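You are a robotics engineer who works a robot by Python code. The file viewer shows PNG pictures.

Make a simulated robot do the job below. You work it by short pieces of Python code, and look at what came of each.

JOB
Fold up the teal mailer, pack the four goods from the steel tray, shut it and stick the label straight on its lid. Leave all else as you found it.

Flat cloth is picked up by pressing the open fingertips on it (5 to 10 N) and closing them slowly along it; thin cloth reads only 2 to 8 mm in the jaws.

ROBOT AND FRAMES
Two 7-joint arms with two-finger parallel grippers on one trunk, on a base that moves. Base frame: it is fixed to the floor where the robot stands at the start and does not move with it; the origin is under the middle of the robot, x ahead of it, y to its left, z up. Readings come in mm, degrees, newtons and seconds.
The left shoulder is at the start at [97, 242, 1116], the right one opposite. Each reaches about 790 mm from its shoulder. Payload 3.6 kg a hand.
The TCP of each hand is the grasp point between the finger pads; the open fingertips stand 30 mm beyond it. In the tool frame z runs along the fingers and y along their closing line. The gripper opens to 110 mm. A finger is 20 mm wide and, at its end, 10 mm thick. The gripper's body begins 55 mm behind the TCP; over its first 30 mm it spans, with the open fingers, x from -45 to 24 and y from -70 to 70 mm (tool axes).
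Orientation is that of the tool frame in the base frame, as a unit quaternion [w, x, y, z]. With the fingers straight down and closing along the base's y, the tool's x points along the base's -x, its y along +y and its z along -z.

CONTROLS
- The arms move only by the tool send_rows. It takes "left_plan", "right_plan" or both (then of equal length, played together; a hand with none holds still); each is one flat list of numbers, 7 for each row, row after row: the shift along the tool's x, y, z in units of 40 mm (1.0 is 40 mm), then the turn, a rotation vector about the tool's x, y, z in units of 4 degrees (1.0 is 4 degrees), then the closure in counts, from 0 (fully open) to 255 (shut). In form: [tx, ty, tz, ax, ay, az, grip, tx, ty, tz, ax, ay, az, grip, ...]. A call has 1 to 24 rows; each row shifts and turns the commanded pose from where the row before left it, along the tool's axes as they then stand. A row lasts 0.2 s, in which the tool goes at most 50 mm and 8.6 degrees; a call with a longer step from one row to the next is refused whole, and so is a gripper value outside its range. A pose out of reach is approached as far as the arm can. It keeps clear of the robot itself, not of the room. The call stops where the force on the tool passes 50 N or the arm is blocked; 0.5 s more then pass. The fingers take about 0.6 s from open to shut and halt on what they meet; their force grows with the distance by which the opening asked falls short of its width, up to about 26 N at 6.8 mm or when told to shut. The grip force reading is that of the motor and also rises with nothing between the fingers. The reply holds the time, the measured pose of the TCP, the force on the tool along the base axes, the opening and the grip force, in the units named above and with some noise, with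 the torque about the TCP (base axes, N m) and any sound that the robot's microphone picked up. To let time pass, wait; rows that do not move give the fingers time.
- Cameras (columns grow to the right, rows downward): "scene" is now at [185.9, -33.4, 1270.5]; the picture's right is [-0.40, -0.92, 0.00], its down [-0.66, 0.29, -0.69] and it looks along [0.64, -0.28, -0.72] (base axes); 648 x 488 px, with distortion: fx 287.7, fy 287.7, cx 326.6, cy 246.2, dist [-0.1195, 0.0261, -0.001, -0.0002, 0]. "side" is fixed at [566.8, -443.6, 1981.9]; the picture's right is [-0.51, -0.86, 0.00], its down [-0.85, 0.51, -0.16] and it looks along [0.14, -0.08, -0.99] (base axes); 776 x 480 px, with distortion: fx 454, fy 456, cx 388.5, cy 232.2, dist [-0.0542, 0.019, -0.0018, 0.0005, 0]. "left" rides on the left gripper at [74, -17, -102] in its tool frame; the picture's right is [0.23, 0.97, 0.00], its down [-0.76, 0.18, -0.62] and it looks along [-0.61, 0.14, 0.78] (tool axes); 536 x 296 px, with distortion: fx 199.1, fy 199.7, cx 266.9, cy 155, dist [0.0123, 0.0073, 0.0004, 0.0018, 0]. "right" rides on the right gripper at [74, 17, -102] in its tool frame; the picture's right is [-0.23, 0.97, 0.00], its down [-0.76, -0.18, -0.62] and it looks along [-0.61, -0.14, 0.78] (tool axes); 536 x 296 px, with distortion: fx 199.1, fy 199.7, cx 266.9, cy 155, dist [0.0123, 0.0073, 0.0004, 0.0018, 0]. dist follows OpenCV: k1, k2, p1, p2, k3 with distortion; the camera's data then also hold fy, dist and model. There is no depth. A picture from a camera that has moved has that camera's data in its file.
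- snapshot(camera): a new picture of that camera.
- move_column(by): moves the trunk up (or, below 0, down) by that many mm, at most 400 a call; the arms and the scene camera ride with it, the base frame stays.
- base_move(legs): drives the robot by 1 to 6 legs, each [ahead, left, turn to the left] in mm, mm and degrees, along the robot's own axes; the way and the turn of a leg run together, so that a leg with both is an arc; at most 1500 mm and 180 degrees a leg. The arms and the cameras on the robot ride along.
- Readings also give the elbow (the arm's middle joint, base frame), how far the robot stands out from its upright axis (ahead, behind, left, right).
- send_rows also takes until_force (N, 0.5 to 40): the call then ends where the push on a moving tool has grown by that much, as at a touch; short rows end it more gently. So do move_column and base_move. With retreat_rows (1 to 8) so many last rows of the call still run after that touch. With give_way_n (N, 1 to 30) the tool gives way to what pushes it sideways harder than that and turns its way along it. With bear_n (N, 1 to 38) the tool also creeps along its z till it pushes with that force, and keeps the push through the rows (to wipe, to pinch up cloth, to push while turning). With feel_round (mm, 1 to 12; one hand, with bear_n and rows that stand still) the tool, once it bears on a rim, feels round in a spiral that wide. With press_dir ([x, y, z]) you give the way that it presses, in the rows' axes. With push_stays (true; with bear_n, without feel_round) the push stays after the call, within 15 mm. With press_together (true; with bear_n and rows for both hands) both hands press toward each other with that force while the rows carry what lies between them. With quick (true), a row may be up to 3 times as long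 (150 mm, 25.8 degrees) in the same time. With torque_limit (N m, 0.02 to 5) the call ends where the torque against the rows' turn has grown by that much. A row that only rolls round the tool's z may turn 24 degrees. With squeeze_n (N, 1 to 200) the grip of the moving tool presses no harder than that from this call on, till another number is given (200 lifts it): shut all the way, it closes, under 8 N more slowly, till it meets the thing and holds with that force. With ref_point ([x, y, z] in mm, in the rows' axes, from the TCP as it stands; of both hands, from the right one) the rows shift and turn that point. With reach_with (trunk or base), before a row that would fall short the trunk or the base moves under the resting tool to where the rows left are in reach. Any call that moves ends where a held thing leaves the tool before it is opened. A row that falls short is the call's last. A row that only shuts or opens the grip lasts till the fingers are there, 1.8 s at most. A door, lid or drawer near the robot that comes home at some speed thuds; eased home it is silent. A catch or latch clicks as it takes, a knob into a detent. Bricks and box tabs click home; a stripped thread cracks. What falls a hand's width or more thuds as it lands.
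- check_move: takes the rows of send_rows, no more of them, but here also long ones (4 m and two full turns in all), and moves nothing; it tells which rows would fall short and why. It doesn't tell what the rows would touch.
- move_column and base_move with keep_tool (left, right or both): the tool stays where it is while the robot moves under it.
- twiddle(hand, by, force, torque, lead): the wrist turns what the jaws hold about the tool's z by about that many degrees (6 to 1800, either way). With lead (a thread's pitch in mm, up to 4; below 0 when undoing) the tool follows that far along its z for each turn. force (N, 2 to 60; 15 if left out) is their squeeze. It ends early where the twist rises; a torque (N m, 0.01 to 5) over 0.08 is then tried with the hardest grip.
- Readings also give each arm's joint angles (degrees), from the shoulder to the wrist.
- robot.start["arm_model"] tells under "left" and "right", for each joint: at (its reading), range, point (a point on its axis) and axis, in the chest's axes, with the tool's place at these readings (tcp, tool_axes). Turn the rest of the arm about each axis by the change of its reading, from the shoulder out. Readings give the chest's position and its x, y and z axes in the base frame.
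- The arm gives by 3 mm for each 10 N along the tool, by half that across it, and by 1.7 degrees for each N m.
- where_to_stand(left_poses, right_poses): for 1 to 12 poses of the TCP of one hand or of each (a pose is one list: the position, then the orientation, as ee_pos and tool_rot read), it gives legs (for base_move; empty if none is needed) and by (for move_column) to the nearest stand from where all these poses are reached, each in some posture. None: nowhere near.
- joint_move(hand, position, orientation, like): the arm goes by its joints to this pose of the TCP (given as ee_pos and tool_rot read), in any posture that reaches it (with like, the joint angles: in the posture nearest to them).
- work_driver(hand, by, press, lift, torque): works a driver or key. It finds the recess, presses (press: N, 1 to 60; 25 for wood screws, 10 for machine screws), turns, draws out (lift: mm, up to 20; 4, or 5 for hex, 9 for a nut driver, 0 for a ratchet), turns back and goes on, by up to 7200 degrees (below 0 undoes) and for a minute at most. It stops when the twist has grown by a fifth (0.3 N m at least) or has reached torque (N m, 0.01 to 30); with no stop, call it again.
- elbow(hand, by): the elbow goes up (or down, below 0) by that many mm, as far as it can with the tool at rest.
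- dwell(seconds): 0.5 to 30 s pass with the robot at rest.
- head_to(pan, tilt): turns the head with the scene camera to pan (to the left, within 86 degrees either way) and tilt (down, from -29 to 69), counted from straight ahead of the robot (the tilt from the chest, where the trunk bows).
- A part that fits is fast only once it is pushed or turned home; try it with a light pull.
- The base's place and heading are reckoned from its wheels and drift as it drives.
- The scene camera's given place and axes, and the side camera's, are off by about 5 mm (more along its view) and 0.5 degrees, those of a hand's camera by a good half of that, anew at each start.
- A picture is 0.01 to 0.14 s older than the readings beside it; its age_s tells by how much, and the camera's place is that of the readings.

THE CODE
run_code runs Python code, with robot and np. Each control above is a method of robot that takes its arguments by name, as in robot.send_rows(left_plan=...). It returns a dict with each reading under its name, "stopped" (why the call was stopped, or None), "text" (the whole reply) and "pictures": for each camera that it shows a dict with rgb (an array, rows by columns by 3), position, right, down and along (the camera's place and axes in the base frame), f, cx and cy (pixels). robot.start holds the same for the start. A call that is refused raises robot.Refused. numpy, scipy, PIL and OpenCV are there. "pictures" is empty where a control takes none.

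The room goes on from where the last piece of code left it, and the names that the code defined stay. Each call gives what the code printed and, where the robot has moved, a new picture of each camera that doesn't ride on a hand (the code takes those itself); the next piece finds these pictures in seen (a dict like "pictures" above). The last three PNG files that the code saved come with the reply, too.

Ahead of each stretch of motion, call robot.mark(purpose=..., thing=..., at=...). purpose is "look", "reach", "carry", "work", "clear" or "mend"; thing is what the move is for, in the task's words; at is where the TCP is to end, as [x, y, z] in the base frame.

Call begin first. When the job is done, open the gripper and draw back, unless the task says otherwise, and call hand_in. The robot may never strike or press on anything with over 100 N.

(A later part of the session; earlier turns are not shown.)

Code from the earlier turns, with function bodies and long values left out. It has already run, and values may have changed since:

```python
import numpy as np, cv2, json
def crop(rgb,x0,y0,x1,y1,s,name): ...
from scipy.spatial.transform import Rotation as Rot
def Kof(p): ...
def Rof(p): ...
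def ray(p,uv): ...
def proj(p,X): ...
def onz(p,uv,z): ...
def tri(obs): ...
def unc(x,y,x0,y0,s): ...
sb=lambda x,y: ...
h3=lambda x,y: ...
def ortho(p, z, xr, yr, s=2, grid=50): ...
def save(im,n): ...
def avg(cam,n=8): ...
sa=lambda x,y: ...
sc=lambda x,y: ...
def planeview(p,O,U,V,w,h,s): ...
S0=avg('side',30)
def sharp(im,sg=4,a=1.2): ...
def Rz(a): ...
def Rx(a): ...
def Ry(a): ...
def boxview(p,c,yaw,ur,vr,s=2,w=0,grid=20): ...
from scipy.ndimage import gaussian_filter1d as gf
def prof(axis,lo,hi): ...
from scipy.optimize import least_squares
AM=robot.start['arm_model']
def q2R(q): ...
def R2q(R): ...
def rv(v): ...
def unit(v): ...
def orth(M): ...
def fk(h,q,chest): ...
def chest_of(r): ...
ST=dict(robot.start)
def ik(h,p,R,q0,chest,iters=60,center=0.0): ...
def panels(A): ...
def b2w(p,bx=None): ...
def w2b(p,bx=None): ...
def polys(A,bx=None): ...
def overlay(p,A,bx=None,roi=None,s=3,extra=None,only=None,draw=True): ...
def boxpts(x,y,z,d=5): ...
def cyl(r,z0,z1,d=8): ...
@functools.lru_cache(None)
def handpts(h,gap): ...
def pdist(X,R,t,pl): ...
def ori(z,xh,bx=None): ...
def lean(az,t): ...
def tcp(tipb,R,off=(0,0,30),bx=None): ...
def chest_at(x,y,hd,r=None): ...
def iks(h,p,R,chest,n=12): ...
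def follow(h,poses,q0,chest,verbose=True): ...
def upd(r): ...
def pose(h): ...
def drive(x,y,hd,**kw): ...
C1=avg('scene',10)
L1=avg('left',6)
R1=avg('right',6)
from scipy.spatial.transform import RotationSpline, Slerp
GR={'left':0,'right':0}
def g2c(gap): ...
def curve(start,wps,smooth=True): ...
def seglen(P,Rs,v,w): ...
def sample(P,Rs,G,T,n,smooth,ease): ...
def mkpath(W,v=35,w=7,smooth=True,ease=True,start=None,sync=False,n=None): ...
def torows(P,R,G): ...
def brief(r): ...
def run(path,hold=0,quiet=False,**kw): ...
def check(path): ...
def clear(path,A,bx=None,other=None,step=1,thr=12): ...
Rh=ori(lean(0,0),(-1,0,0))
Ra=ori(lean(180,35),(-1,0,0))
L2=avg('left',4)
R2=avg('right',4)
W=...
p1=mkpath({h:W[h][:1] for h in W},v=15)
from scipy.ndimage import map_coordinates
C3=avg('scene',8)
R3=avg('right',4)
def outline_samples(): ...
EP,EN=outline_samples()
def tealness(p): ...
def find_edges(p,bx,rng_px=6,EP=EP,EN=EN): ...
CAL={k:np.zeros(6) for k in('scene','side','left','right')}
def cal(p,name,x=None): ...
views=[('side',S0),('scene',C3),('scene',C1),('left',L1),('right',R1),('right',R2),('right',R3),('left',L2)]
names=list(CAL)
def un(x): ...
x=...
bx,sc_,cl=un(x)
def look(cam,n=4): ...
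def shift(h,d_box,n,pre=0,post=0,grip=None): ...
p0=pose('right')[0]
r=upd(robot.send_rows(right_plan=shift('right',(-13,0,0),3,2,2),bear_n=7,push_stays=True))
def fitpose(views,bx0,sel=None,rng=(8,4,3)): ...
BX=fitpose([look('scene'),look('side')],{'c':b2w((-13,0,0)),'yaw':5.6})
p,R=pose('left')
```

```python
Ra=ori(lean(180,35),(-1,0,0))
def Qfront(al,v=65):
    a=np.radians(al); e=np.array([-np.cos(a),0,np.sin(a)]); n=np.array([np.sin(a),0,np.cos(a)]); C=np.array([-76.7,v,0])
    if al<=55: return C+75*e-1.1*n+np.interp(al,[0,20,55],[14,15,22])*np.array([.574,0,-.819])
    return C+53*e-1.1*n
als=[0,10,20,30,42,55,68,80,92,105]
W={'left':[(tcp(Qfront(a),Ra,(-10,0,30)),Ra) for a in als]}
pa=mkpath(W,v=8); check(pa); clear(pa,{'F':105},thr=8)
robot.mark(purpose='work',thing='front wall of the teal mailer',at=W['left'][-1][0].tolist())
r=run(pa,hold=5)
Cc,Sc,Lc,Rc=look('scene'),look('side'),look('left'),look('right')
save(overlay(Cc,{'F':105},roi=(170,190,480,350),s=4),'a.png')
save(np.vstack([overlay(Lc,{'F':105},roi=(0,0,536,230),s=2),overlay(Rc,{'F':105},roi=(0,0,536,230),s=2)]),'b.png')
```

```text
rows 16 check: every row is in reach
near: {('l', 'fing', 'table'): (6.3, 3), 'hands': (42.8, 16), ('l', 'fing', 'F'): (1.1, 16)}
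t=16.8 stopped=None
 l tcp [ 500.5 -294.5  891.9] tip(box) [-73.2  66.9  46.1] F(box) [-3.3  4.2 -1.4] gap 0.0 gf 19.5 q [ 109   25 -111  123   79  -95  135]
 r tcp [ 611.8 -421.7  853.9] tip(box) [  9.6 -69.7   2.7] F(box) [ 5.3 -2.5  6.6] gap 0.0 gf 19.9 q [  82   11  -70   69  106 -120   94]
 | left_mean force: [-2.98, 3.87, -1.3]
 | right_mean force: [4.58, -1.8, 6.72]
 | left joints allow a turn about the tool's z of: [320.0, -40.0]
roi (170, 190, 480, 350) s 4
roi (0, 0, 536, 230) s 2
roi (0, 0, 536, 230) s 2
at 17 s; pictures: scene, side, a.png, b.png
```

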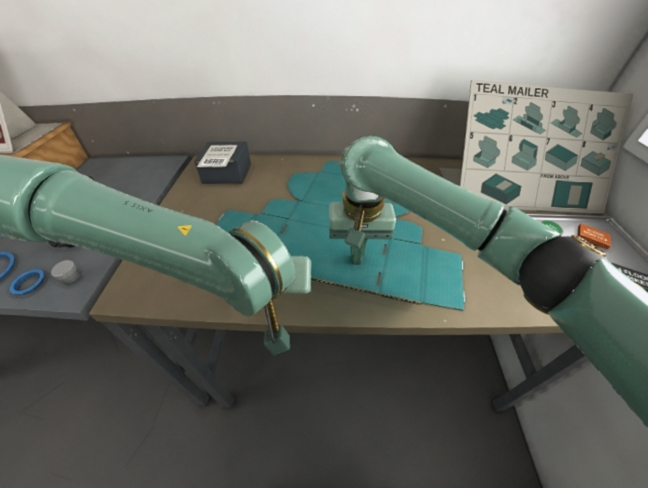

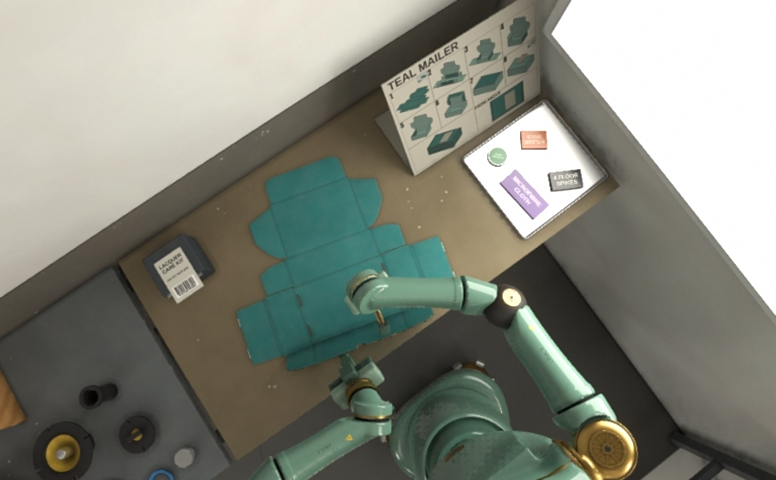

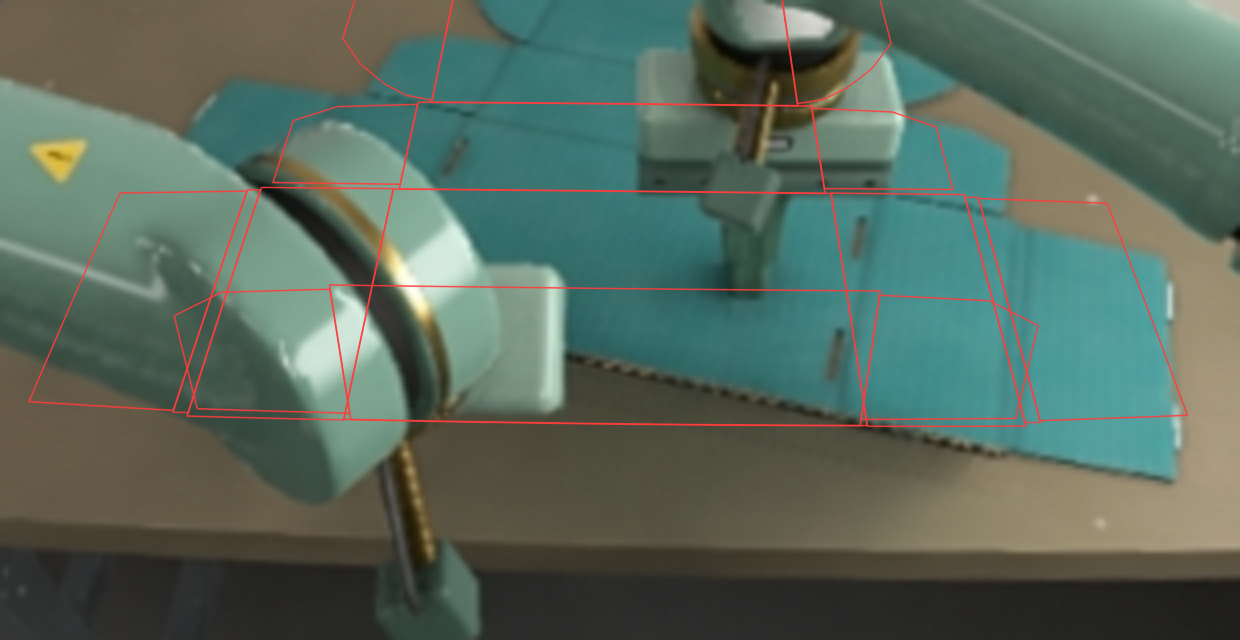

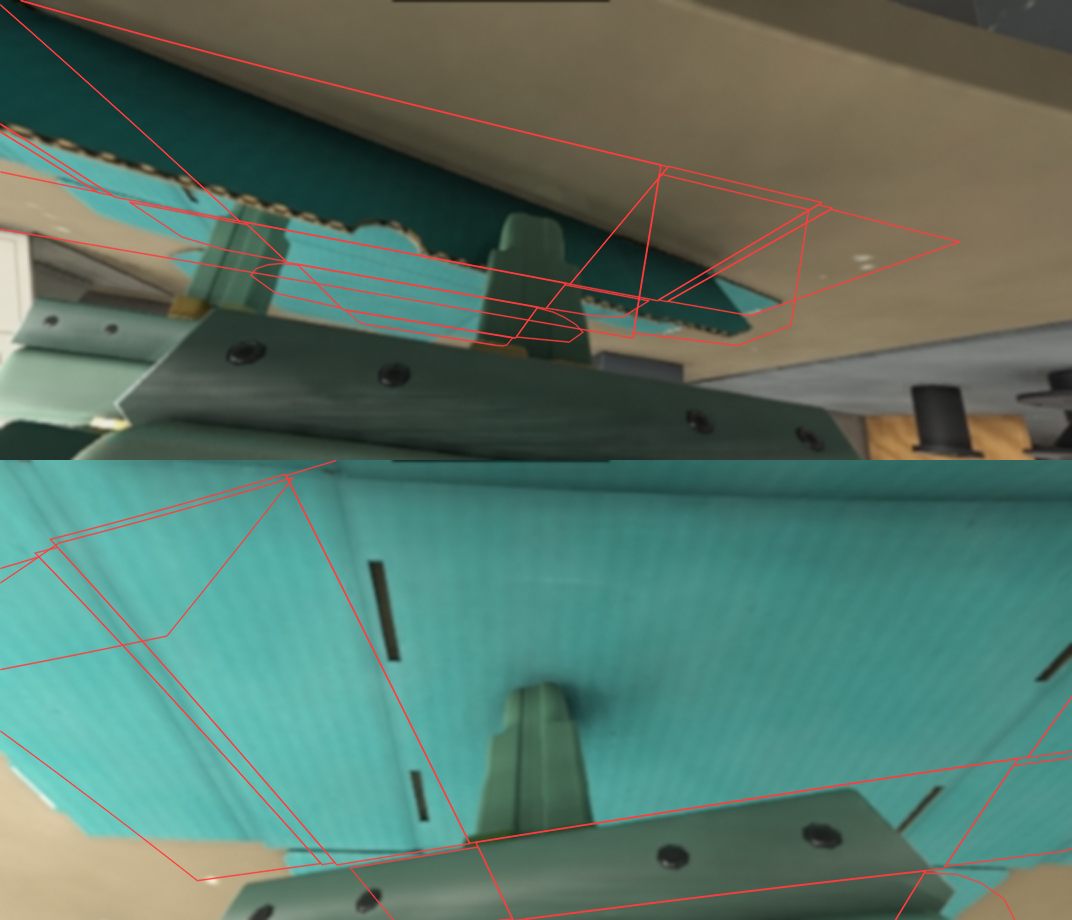

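```python
BXo=BX
hp=pose('right')[0]
def turned(bx,pt,d):
    c=Rz(d)@(bx['c']-np.r_[pt[:2],bx['c'][2]])+np.r_[pt[:2],bx['c'][2]]; return {'c':c,'yaw':bx['yaw']+d}
BX=fitpose([Cc,Sc],turned(BXo,hp,-15),sel=lambda E:E[:,0]>-78,rng=(12,8,4,3))
a=overlay(Cc,{'F':55},roi=(190,150,490,330),s=3.5); b=overlay(Sc,{'F':55},roi=(220,145,470,385),s=3.5)
save(a,'a.png');save(b,'b.png')
for h in('left','right'):
    p,R=pose(h); print(h,w2b(p+R[:,2]*30))
```

```text
fit [629.28, -361.05, -10.11] [68, 105] med res 0.12
roi (190, 150, 490, 330) s 3.5
roi (220, 145, 470, 385) s 3.5
left [-122.    47.6   46.1]
right [ -6.5 -62.7   2.7]
at 17 s; pictures: a.png, b.png
```

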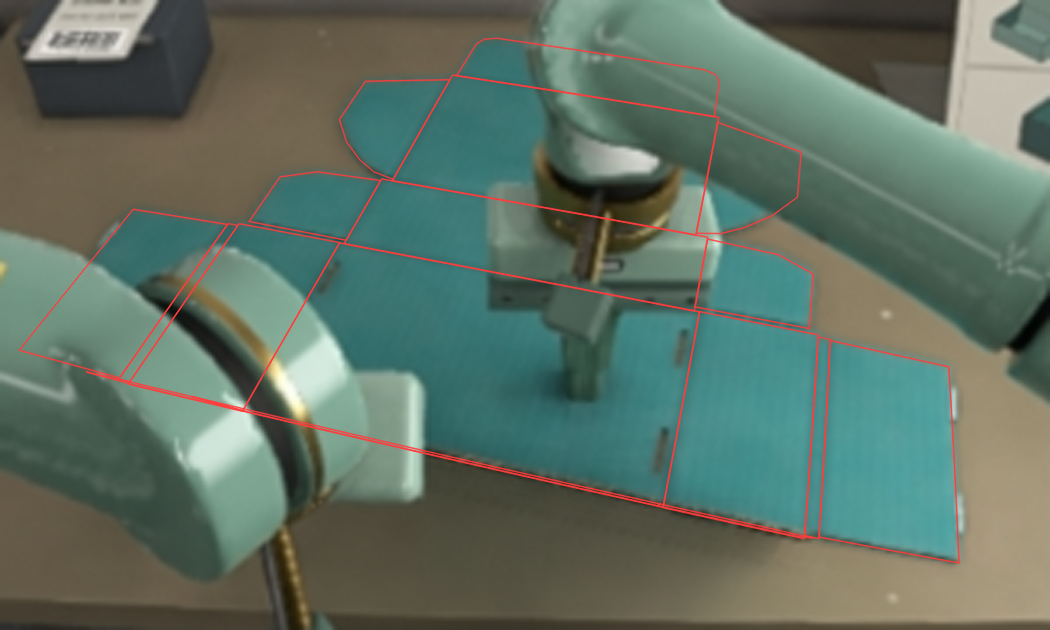

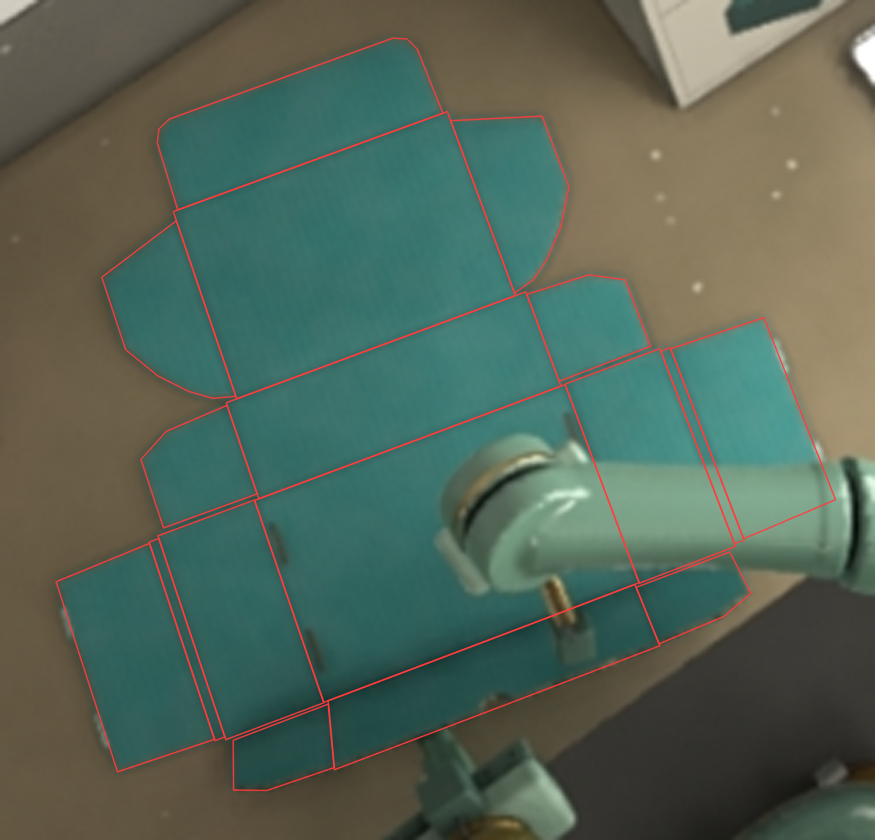

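```python
# table edge from the calibrated cameras
e1=onz(Cc,(100,316),820); 
Sx=cal(S0,'side'); pts=[onz(Sx,uv,820) for uv in [(236,460),(619,186)]]; print(pts,np.degrees(np.arctan2(pts[1][0]-pts[0][0],pts[0][1]-pts[1][1])))
p,R=pose('left')
d=Rz(BX['yaw'])@np.array([-17,0,-15.])
Rp=ori(lean(180,42),(0,1,0))
def onF(al,r,v): a=np.radians(al); return np.array([-76.7-r*np.cos(a),v,r*np.sin(a)])
Rmid=Slerp([0,1],Rot.from_matrix([R,Rp]))(0.15).as_matrix()
W={'left':[(p+d,R,255),(p+d-R[:,2]*42+Rz(BX['yaw'])@[-6,0,0],Rmid,255),(tcp(onF(42,108,50),Rp),Rp,g2c(45))]}
pa=mkpath(W,v=15); check(pa); clear(pa,{'F':35},thr=10)
follow('left',[w[:2] for w in W['left']],ST['left_joint angles'],chest_of(ST));
```

```text
[array([429.2,  69.5, 820. ]), array([  515.5, -1133.7,   820. ])] 4.1042284869597125
rows 18 check: every row is in reach
near: {('l', 'fing', 'F'): (0.0, 3), 'hands': (44.4, 0)}
left [ 484. -292.  877.] q [ 102.   27. -108.  126.   77. -102.  138.] worst 0.1 elbow [ 372.  -23. 1109.]
left [ 454. -293.  911.] q [ 104.   28. -104.  135.   83. -112.  131.] worst 0.1 elbow [ 371.  -20. 1118.]
left [ 464. -281.  916.] q [  96.   39.  -98.  138.   67. -101.   30.] worst 0.0 elbow [ 336.   30. 1083.]
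at 17 s; pictures: scene, side
```

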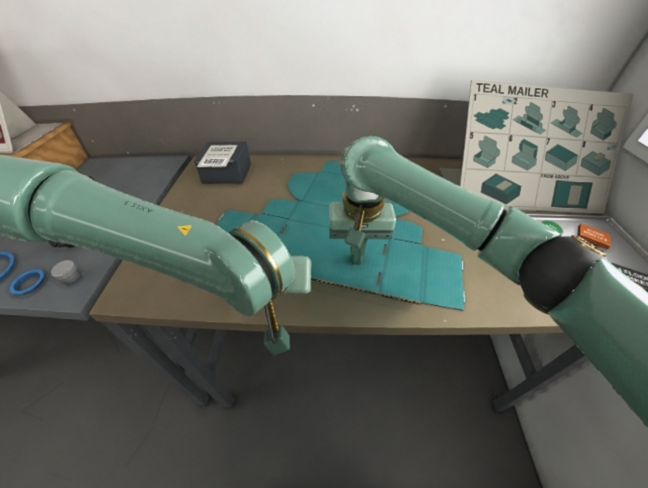

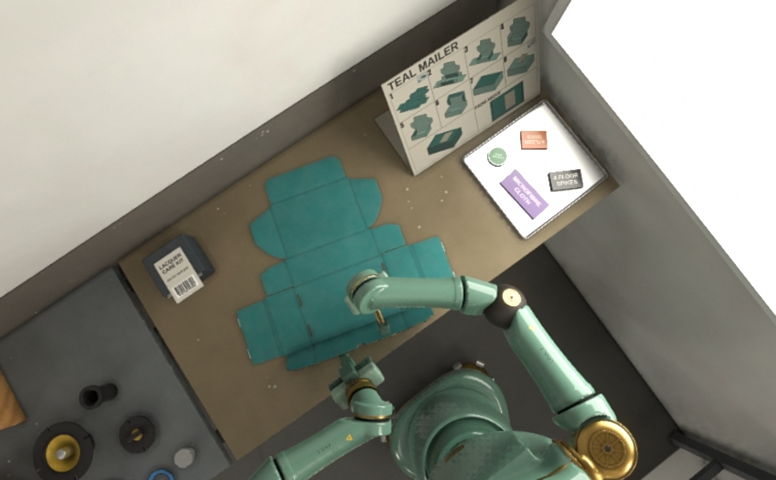

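```python
robot.mark(purpose='mend',thing='front wall of the teal mailer',at=W['left'][-1][0].tolist())
r=run(pa)
Cc,Sc,Lc,Rc=look('scene'),look('side'),look('left'),look('right')
BX=fitpose([Cc,Sc],BX,sel=lambda E:E[:,0]>-78,rng=(6,4,3))
ex=[polys({'F':a})['F'] for a in (20,50)]
save(overlay(Lc,{'F':35},roi=(0,0,536,260),s=2,extra=ex),'b.png')
save(overlay(Cc,{'F':35},roi=(260,230,480,330),s=4,extra=ex),'a.png')
```

```text
t=21.1 stopped=None
 l tcp [ 463.8 -281.9  915.9] tip(box) [-156.7   48.8   72.4] F(box) [ 0.  -0.2  0.1] gap 45.2 gf 0.1 q [ 121   31 -124  138   61  -81   42]
 r tcp [ 611.3 -421.5  853.9] tip(box) [ -7.1 -62.5   2.7] F(box) [ 2.  -0.4  7.1] gap 0.0 gf 20.7 q [  82   11  -70   69  106 -119   93]
 | left joints allow a turn about the tool's z of: [230.0, -200.0]
fit [628.9, -360.84, -10.12] [79, 105] med res 0.11
roi (0, 0, 536, 260) s 2
roi (260, 230, 480, 330) s 4
at 21 s; pictures: scene, side, b.png, a.png
```

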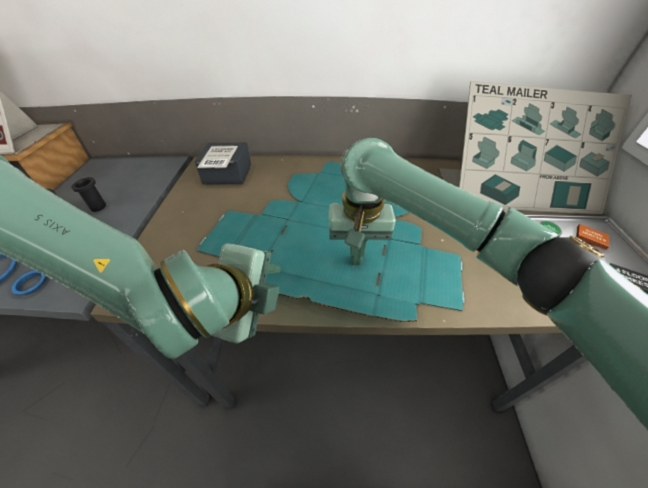

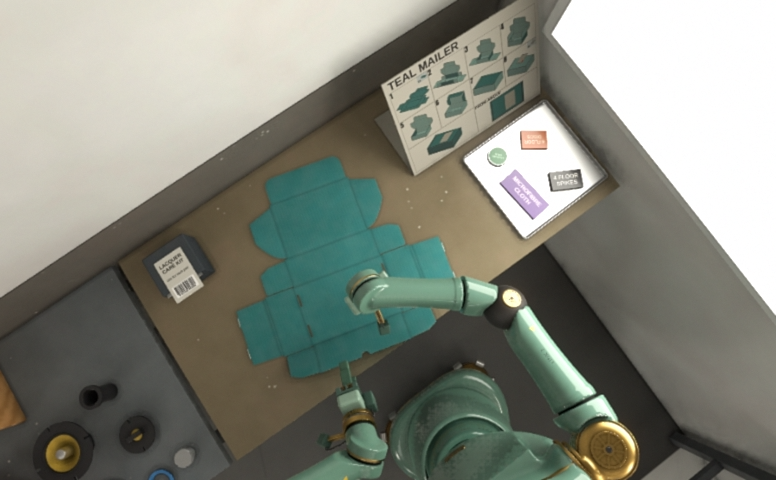

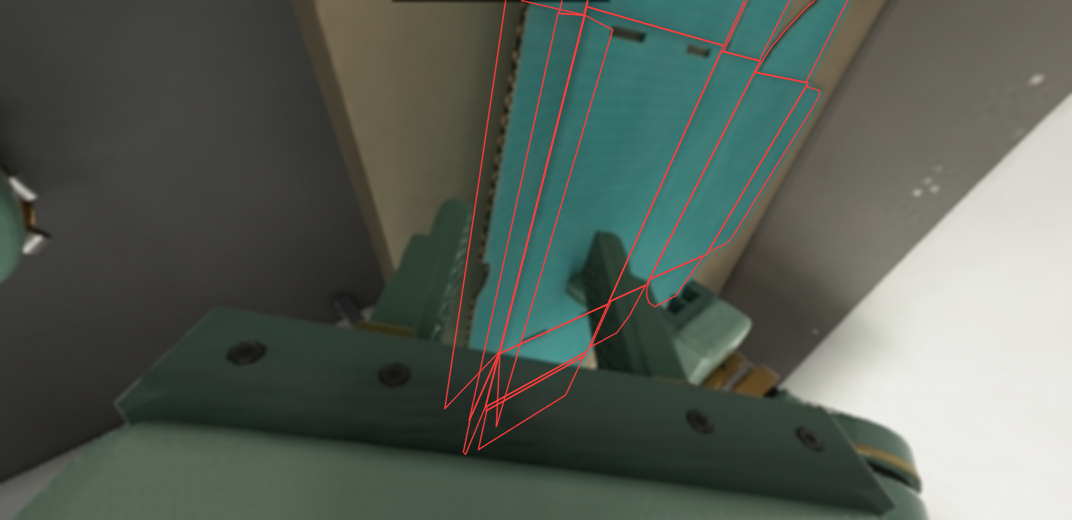

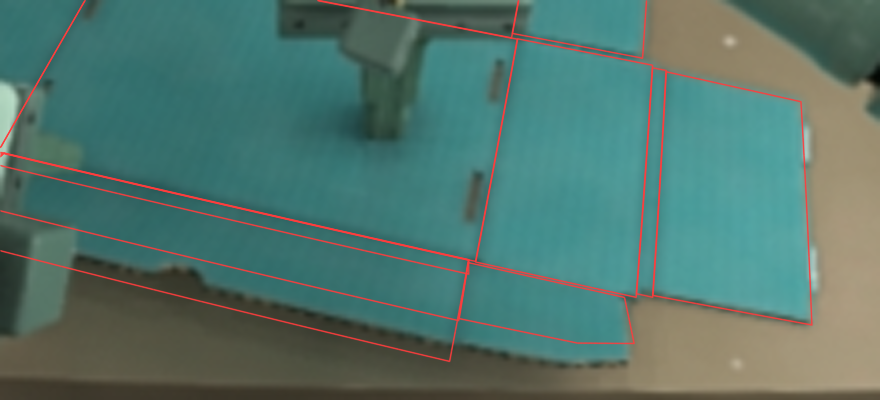

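```python
TE=np.array([429.2,69.5,820.])
Rp=ori(lean(180,48),(0,1,0))
v0=30
def P3(u,w,v=v0): return np.array([u,v,w],float)
W={'left':[(tcp(P3(-152,46),Rp),Rp,g2c(26)),(tcp(P3(-141,36),Rp),Rp,g2c(26)),(tcp(P3(-119.5,21.5),Rp),Rp,g2c(26))]}
pa=mkpath(W,v=9); check(pa); clear(pa,{'F':25},thr=10)
robot.mark(purpose='reach',thing='front wall of the teal mailer',at=W['left'][-1][0].tolist())
r=run(pa)
save(overlay(look('left'),{'F':25},roi=(130,30,430,230),s=3),'b.png')
```

```text
rows 9 check: every row is in reach
near: {('l', 'fing', 'F'): (3.8, 9), ('l', 'fing', 'table'): (5.6, 9)}
t=23.1 stopped=None
 l tcp [ 495.7 -306.   863.1] tip(box) [-118.3   30.5   22. ] F(box) [-0.8 -0.2 -0.5] gap 25.8 gf 0.1 q [ 110   24 -126  128   46  -84   49]
 r tcp [ 611.3 -421.5  853.9] tip(box) [ -6.6 -62.6   2.7] F(box) [ 1.  -0.   5.6] gap 0.0 gf 20.3 q [  82   11  -70   69  106 -119   93]
 | left joints allow a turn about the tool's z of: [240.0, -220.0]
roi (130, 30, 430, 230) s 3
at 23 s; pictures: scene, side, b.png
```

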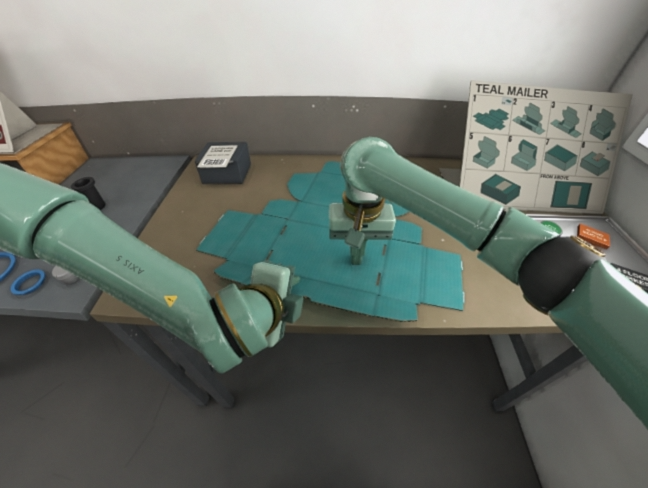

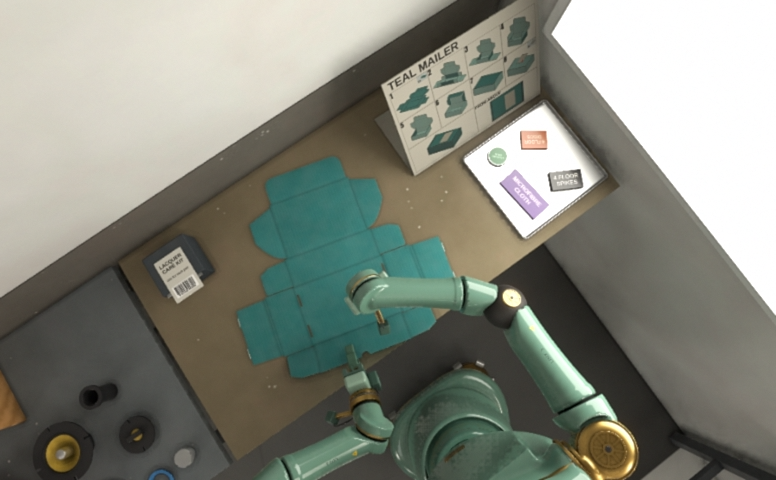

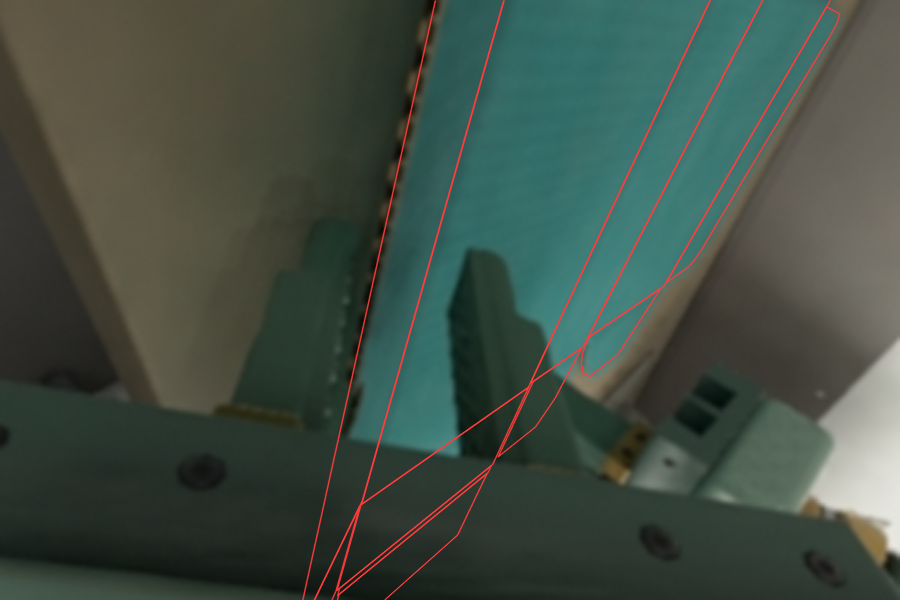

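```python
W={'left':[(tcp(onF(42,46,v0),Rp),Rp,255)]}
robot.mark(purpose='reach',thing='front wall of the teal mailer',at=W['left'][-1][0].tolist())
r=run(mkpath(W,n=4,ease=False),hold=3)
Cc,Sc,Lc=look('scene'),look('side'),look('left')
BX=fitpose([Cc,Sc],BX,sel=lambda E:E[:,0]>-78,rng=(6,4,3))
p,R=pose('left'); print(w2b(p+R[:,2]*30),np.round(Rz(BX['yaw']).T@R,3).tolist())
save(overlay(Lc,{'F':42},roi=(130,30,430,230),s=3),'b.png')
```

```text
t=25.1 stopped=None
 l tcp [ 501.8 -306.7  872.7] tip(box) [-112.1   30.9   31.6] F(box) [-1.1  0.7  2.9] gap 2.6 gf 26.1 q [ 112   24 -126  128   47  -83   47]
 r tcp [ 611.6 -422.4  853.5] tip(box) [ -6.1 -63.4   2.3] F(box) [ 2.  -0.   6.2] gap 0.0 gf 19.7 q [  82   11  -70   69  106 -119   93]
 | left_mean force: [-0.33, -0.28, 1.35]
 | right_mean force: [1.7, -0.51, 7.05]
 | left joints allow a turn about the tool's z of: [240.0, -220.0]
fit [629.15, -361.01, -10.3] [80, 104] med res 0.10
[-112.5   30.7   31.6] [[-0.002, 0.662, 0.75], [1.0, 0.003, -0.0], [-0.002, 0.75, -0.662]]
roi (130, 30, 430, 230) s 3
at 25 s; pictures: scene, side, b.png
```

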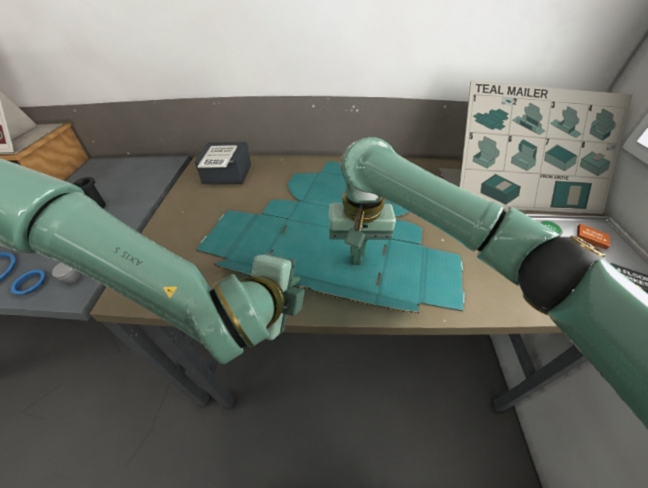

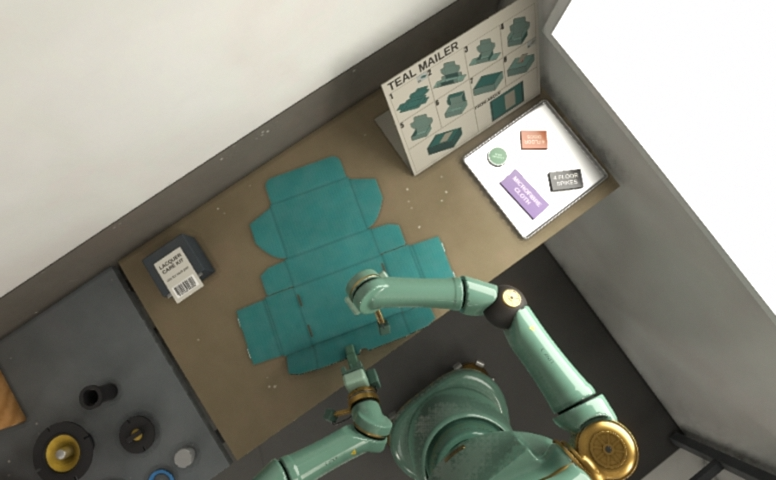

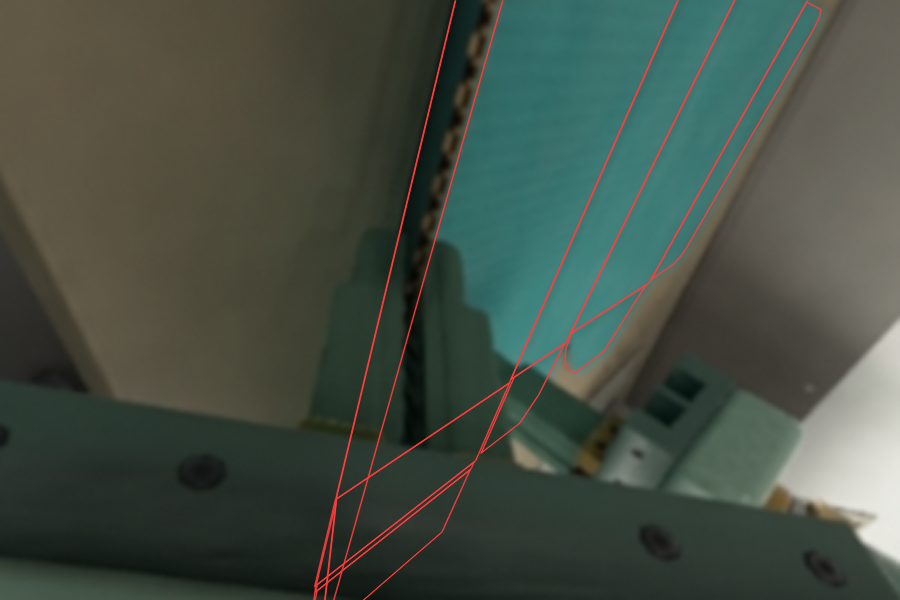

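```python
BT={'c':np.array([510.6,-366.,821.0]),'yaw':4.1}
def lerpbx(a,b,t): return {'c':a['c']+(b['c']-a['c'])*t,'yaw':a['yaw']+(b['yaw']-a['yaw'])*t}
def gripF(al,bx,lift=0,r=47.7,v=30.7):
    a=np.radians(al); R=ori((np.cos(a),0,-np.sin(a)),(0,1,0),bx); return tcp(onF(al,r,v)+[0,0,lift],R,bx=bx),R
def gripE(B,e,bx,lift=0,yw=25,s=-1,pt=(112,158)):
    "right-hand pinch on the back flap; B back wall angle, e flap angle"
    Rp_,t,_=panels({'B':B,'eBR':e})['eBR']; y=np.radians(yw)
    z=Rp_@np.array([-np.sin(y),np.cos(y),0]); x=Rp_@np.array([1,0,0.])
    R=ori(z,x,bx); return tcp(Rp_@np.array([pt[0],s*pt[1],0])+t+[0,0,lift],R,bx=bx),R
ch=chest_of(ST)
seqL=[gripF(41.5+(122-41.5)*t,lerpbx(BX,BT,t),0.5) for t in np.linspace(0,1,5)]+[gripF(90,BT),gripF(72,BT,45)]
follow('left',seqL,ST['left_joint angles'],ch)
seqR=[(pose('right')[0]+[0,-30,60],pose('right')[1]),gripE(0,15,BT,50,pt=(130,215)),gripE(0,15,BT,50),gripE(30,20,BT,5),gripE(60,8,BT),gripE(90,0,BT),gripE(122,0,BT)]
follow('right',seqR,ST['right_joint angles'],ch)
for p,R in (seqR[2],seqR[-1]):
    print('--');
    for i,q,e in iks('right',p,R,ch,8): print(i,np.round(q),np.round(e))
```

```text
left [ 502. -307.  873.] q [ 100.   30. -114.  128.   48.  -90.   38.] worst 0.2 elbow [ 363.   -9. 1097.]
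left [ 490. -319.  890.] q [  99.   27. -100.  122.   83.  -96.   27.] worst 0.1 elbow [ 372.  -23. 1100.]
left [ 484. -328.  898.] q [ 101.   22.  -95.  109.  110. -100.   20.] worst 0.0 elbow [ 383.  -48. 1112.]
left [ 479. -335.  898.] q [ 101.   17.  -94.   92.  134. -108.   15.] worst 0.0 elbow [ 393.  -74. 1108.]
left [ 473. -338.  887.] q [  96.   12.  -94.   75.  156. -122.   15.] worst 0.0 elbow [ 398. -103. 1084.]
left [ 432. -341.  899.] q [ 101.   20.  -94.  113.  120. -104.   34.] worst 0.0 elbow [ 386.  -56. 1109.]
left [ 408. -343.  940.] q [ 111.   19.  -98.  129.  110. -105.   52.] worst 0.0 elbow [ 386.  -63. 1163.]
right [ 612. -452.  914.] q [  92.   18.  -77.   76.  119. -120.   96.] worst 0.0 elbow [ 447. -690. 1072.]
right [ 670. -593.  903.] q [  91.   14.  -22.   15.  162. -162.  170.] worst 122.2 elbow [ 450. -680. 1087.]
right [ 648. -540.  888.] q [  89.    8.  -26.   14.  162. -162.  170.] worst 120.4 elbow [ 450. -650. 1076.]
right [ 630. -539.  870.] q [ 168.  -21.  -28.    4.  142. -128. -170.] worst 762.5 elbow [ 221. -515. 1391.]
right [ 616. -543.  867.] q [ 168.  -14.    2.    4.  133. -129. -170.] worst 809.3 elbow [ 230. -566. 1408.]
right [ 600. -545.  869.] q [ 168.   16.    0.    4.  109.  -95. -170.] worst 876.0 elbow [ 244. -726. 1404.]
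right [ 575. -547.  862.] q [ 168.   35.   -0.    4.   97.  -68. -170.] worst 938.8 elbow [ 235. -820. 1363.]
--
--
0 [ 38.  45. -30.  94. 129. -66.  96.] [ 283. -844.  921.]
2 [ 111.  -15.  141.   94.  -18. -131.   36.] [ 439. -556. 1142.]
4 [ 105.   53. -131.   94. -150.  -40.   27.] [ 367. -863. 1110.]
5 [  76.   59.  -89.   94.  -34.   40. -141.] [ 330. -883. 1037.]
6 [ 104.   53. -130.   94. -151.  -40.   28.] [ 367. -864. 1108.]
7 [  31.   12.    8.   94.  114. -112.  117.] [ 270. -705.  840.]
at 25 s; pictures: none, as the robot has not moved
```

```python
def quality(h,seq,q0,ch):
    qs=follow(h,seq,q0,ch,False); rg=np.array(AM[h]['range']); w=0;m=99
    for (p,R),q in zip(seq,qs):
        pp,RR,_,_=fk(h,q,ch); w=max(w,np.linalg.norm(pp-p)); m=min(m,np.minimum(q-rg[:,0],rg[:,1]-q).min())
    return round(w,1),round(m,1),qs
qe=iks('right',*seqR[-1],ch,1)[0][1]
for cx,yaw in [(510,-5),(510,-12),(525,-12),(525,-20),(540,-20)]:
  for yw in (15,22):
    bx={'c':np.array([cx,-366.,821.]),'yaw':yaw}
    sR=[gripE(122,0,bx,yw=yw),gripE(90,0,bx,yw=yw),gripE(60,8,bx,yw=yw),gripE(30,20,bx,5,yw=yw),gripE(0,15,bx,50,yw=yw),gripE(0,15,bx,50,yw=yw,pt=(112+45*np.sin(np.radians(yw)),158+45))]
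    w,m,qs=quality('right',sR,qe,ch)
    wl,ml,ql=quality('left',[gripF(122,bx),gripF(72,bx,45)],ST['left_joint angles'],ch)
    print(cx,yaw,yw,'R',w,m,np.round(qs[0]),np.round(qs[-1]),'L',wl,ml,np.round(ql[0]))
```

```text
510 -5 15 R 739.6 2.0 [ 25.  43. -20.  99. 132. -63.  90.] [ 168.  -21.  -49.    4.  125. -109.  -67.] L 0.0 5.6 [  99.    9.  -98.   72.  158. -125.    7.]
510 -5 22 R 745.2 2.0 [ 25.  48. -24. 105. 122. -54.  97.] [ 168.  -21.  -43.    4.  130. -115.  -84.] L 0.0 5.6 [  99.    9.  -98.   72.  158. -125.    7.]
510 -12 15 R 121.5 2.0 [ 15.  45. -15. 109. 123. -51.  92.] [  78.   49.  -79.   53.  162. -113.  170.] L 0.0 4.4 [ 100.    7. -101.   70.  160. -127.    1.]
510 -12 22 R 739.8 2.0 [ 17.  52. -21. 114. 111. -42. 102.] [ 168.  -21.  -46.    4.  130. -114. -102.] L 0.0 4.4 [ 100.    7. -101.   70.  160. -127.    1.]
525 -12 15 R 174.1 2.0 [ 18.  44. -16. 105. 124. -53.  92.] [  82.   36.  -77.   25.  162. -146.  170.] L 0.0 3.5 [  99.    5. -100.   65.  160. -130.   -0.]
525 -12 22 R 759.5 2.0 [ 20.  50. -22. 111. 112. -44. 102.] [ 168.  -21.  -42.    4.  132. -112. -111.] L 0.0 3.5 [  99.    5. -100.   65.  160. -130.   -0.]
525 -20 15 R 64.7 2.0 [  8.  47. -14. 116. 111. -38.  96.] [ 71.  63. -78.  80. 162. -76. 170.] L 0.0 3.0 [ 101.    3. -102.   62.  161. -133.   -7.]
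525 -20 22 R 155.0 2.0 [ 12.  55. -22. 122.  91. -29. 117.] [  81.   49.  -84.   48.  162. -123.  170.] L 0.0 3.0 [ 101.    3. -102.   62.  161. -133.   -7.]
540 -20 15 R 68.8 2.0 [ 11.  45. -15. 113. 112. -40.  97.] [ 73.  60. -77.  75. 162. -80. 170.] L 0.0 2.2 [ 100.    0. -102.   56.  162. -136.   -8.]
540 -20 22 R 191.1 2.0 [ 15.  53. -23. 119.  93. -31. 115.] [  86.   29.  -77.    5.  162. -162.  170.] L 0.0 2.2 [ 100.    0. -102.   56.  162. -136.   -8.]
at 25 s; pictures: none, as the robot has not moved
```

```python
def gripE(B,e,bx,cre=(76.7,0),yw=25,xs=1,back=0,pt=(112,158)):
    "right-hand pinch on the back flap; B the back wall's angle to the table, cre=(u,w) of the back crease"
    Rp_,t,_=panels({'B':B,'eBR':e})['eBR']; y=np.radians(yw)
    z=Rp_@np.array([-np.sin(y),np.cos(y),0]); x=Rp_@np.array([xs,0,0.])
    R=ori(z,x,bx); return tcp(Rp_@np.array([pt[0],-pt[1],0])+t+[cre[0]-76.7,0,cre[1]]-z*back,R,bx=bx),R
def crease(th): return (-76.7+153.4*np.cos(np.radians(th)),153.4*np.sin(np.radians(th)))
for cx,yaw in [(510,4),(510,-10),(525,-20)]:
  for yw,xs in ((20,1),(35,1),(30,-1),(42,-1)):
    bx={'c':np.array([cx,-366.,821.]),'yaw':yaw}
    k=dict(yw=yw,xs=xs)
    sR=[gripE(25,10,bx,crease(32),back=50,**k),gripE(25,10,bx,crease(32),**k),gripE(45,10,bx,crease(0),**k),gripE(90,0,bx,**k),gripE(122,0,bx,**k)]
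    w,m,qs=quality('right',sR,ST['right_joint angles'],ch)
    print(cx,yaw,yw,xs,'R',w,m,np.round(qs[0]),np.round(qs[2]),np.round(qs[-1]))
```

```text
510 4 20 1 R 1031.5 2.0 [ 168.  -21.   -2.    4.  136. -131. -170.] [ 168.   17.   -2.    4.  106.  -94. -170.] [ 168.   35.   52.    4.  154.  -72. -170.]
510 4 35 1 R 788.2 2.0 [ 100.    8.  -43.    4.  162. -162.  170.] [ 149.  -21.  -68.    4.  118. -145.   90.] [ 168.  -21.   -0.    4.  136. -130. -170.]
510 4 30 -1 R 34.4 2.0 [  82.   21.  -29.   24.  162. -162.   47.] [  63.   20.  -22.   48.  140. -130.    7.] [ 29.  24.  -4.  99. 111. -94. -65.]
510 4 42 -1 R 169.7 2.0 [  90.   14.    3.    4.  162. -162.  109.] [  63.    1.  121.    4.  162. -162.  167.] [131.  -8. 145. 109. -51. -85. 170.]
510 -10 20 1 R 41.0 2.0 [ 73.  61. -69.  83. 162. -82. 170.] [ 58.  55. -61.  86. 155. -64. 158.] [ 18.  48. -19. 110. 118. -49.  98.]
510 -10 35 1 R 927.2 2.0 [ 168.  -21.  -43.    4.  138. -133. -170.] [ 168.  -19.    2.    4.  137. -133. -170.] [ 168.   36.    4.    4.  101.  -73. -170.]
510 -10 30 -1 R 0.0 3.7 [  57.   43.  -29.   74.  160. -116.   33.] [  43.   31.  -16.   81.  133. -109.   13.] [ 14.  25.   1. 118.  95. -81. -56.]
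510 -10 42 -1 R 30.5 2.0 [  69.   34.  -33.   57.  162. -142.   47.] [  55.   33.  -28.   73.  139. -118.   18.] [ 17.  36. -10. 125.  79. -75. -38.]
525 -20 20 1 R 19.0 2.0 [ 64.  72. -65. 100. 162. -61. 170.] [ 55.  63. -64.  99. 152. -44. 154.] [ 21.  63. -36. 120. 103. -16. 103.]
525 -20 35 1 R 62.4 2.0 [ 89.  61. -87.  81. 162. -89. 170.] [ 77.  60. -84.  91. 155. -59. 165.] [ 18.  57. -27. 130.  59. -42. 158.]
525 -20 30 -1 R 0.1 11.7 [ 44.  51. -22.  90. 152. -97.  31.] [ 33.  35. -12.  94. 125. -95.  16.] [  6.  25.   1. 127.  81. -71. -48.]
525 -20 42 -1 R 0.0 2.1 [  59.   46.  -33.   77.  162. -116.   38.] [  44.   38.  -22.   87.  131. -106.   22.] [ 12.  36. -12. 133.  63. -73. -23.]
at 25 s; pictures: none, as the robot has not moved
```

```python
B1={'c':np.array([535.,-364.,821.0]),'yaw':-10.3}
pr,Rr=pose('right')
Rpre=gripE(25,10,{'c':np.array([525.,-366,821]),'yaw':-20},crease(32),yw=37,xs=-1,back=70,pt=(105,150))
print(Rpre[0])
p0=mkpath({'right':[(pr+[0,-4,22],Rr)]},n=2,ease=False)
als=np.linspace(41.5,122,6)
WL=[gripF(a,lerpbx(BX,B1,(a-41.5)/80.5),0.5) for a in als[1:]]
Rm=Slerp([0,1],Rot.from_matrix([Rr,Rpre[1]]))
WR=[(pr+[0,-50,70],Rm(0.1).as_matrix()),(np.array([600,-640,975.]),Rm(0.8).as_matrix(),g2c(36))]
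pa=mkpath({'left':WL,'right':WR},v=25,w=5.5,start={'right':(pr+[0,-4,22],Rr,255)})
check(pa); clear(pa,{'F':90},bx=B1,thr=15)
```

```text
[ 564.8 -623.3  957.3]
rows 15 check: every row is in reach
near: {('l', 'fing', 'F'): (0.5, 1), ('l', 'body', 'F'): (4.3, 0)}
at 25 s; pictures: scene, side
```

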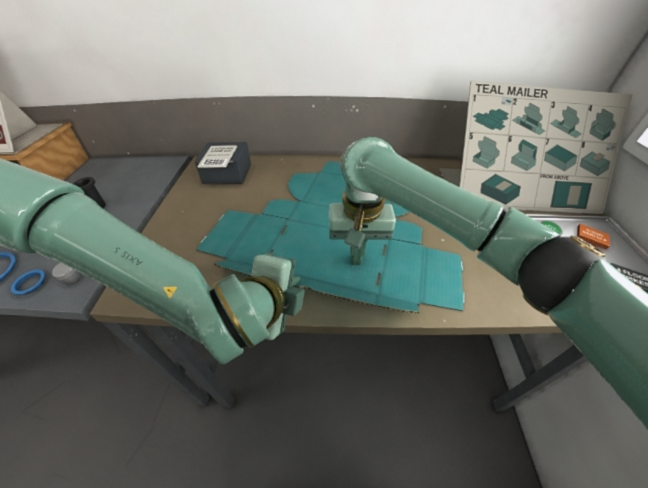

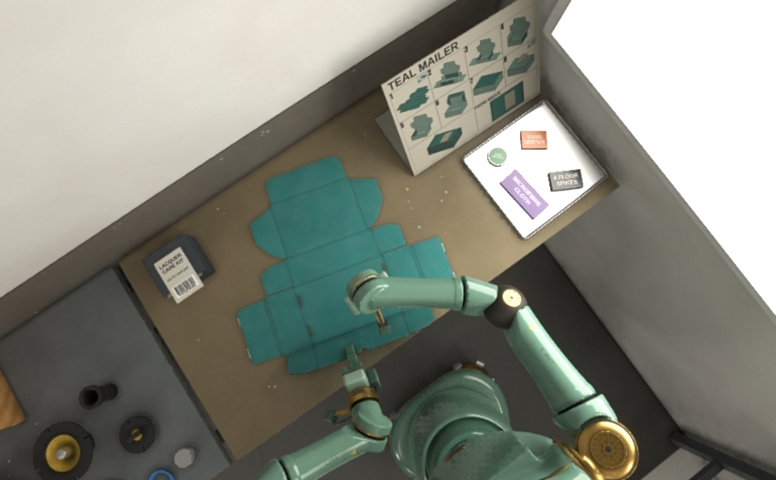

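```python
def cat(*paths):
    hs=set().union(*[p.keys() for p in paths]); out={}
    for h in hs:
        first=next(p[h] for p in paths if h in p); P,R,G=[first[0][:1]],[first[1][:1]],[first[2][:1]]
        for p in paths:
            n=len(next(iter(p.values()))[0])-1
            if h in p: P.append(p[h][0][1:]);R.append(p[h][1][1:]);G.append(p[h][2][1:])
            else: P.append(np.repeat(P[-1][-1:],n,0));R.append(np.repeat(R[-1][-1:],n,0));G.append(np.repeat(G[-1][-1:],n))
        out[h]=(np.vstack(P),np.vstack(R),np.concatenate(G))
    return out
robot.mark(purpose='work',thing='front wall of the teal mailer',at=WL[-1][0].tolist())
r=run(cat(p0,pa),hold=3)
print(r['left_wrist_torque'])
Cc,Sc,Lc=look('scene'),look('side'),look('left')
BX=fitpose([Cc,Sc],B1,sel=lambda E:E[:,0]>-78,rng=(8,4,3))
p,R=pose('left'); print(w2b(p+R[:,2]*30),np.round(Rz(BX['yaw']).T@R,3).tolist())
save(overlay(Cc,{'F':122},roi=(150,150,500,400),s=3),'a.png')
save(overlay(Lc,{'F':122},roi=(100,0,460,230),s=2.5),'b.png')
```

```text
t=30.0 stopped=None
 l tcp [ 507.7 -329.5  887.7] tip(box) [-141.2    9.2   41.2] F(box) [ 0.8 -0.6  3.5] gap 2.8 gf 26.1 q [ 103    3 -105   60  164 -128   -4]
 r tcp [ 600.2 -638.6  971.2] tip(box) [  13.2 -255.2  132.5] F(box) [ 0.5 -0.1  0.9] gap 35.4 gf 0.1 q [  65   48  -32   78  151 -116   46]
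 | left_mean force: [0.8, -0.59, 3.2]
 | right_mean force: [-0.1, -0.06, 0.14]
 | left joints allow a turn about the tool's z of: [190.0, -170.0]
 | right joints allow a turn about the tool's z of: [140.0, -250.0]
[-0.06, -0.12, -0.02]
fit [535.91, -364.98, -10.3] [99, 109] med res 0.14
[-50.2  29.8  41.4] [[-0.002, 0.845, -0.536], [1.0, 0.0, -0.004], [-0.003, -0.536, -0.845]]
roi (150, 150, 500, 400) s 3
roi (100, 0, 460, 230) s 2.5
at 30 s; pictures: scene, side, a.png, b.png
```

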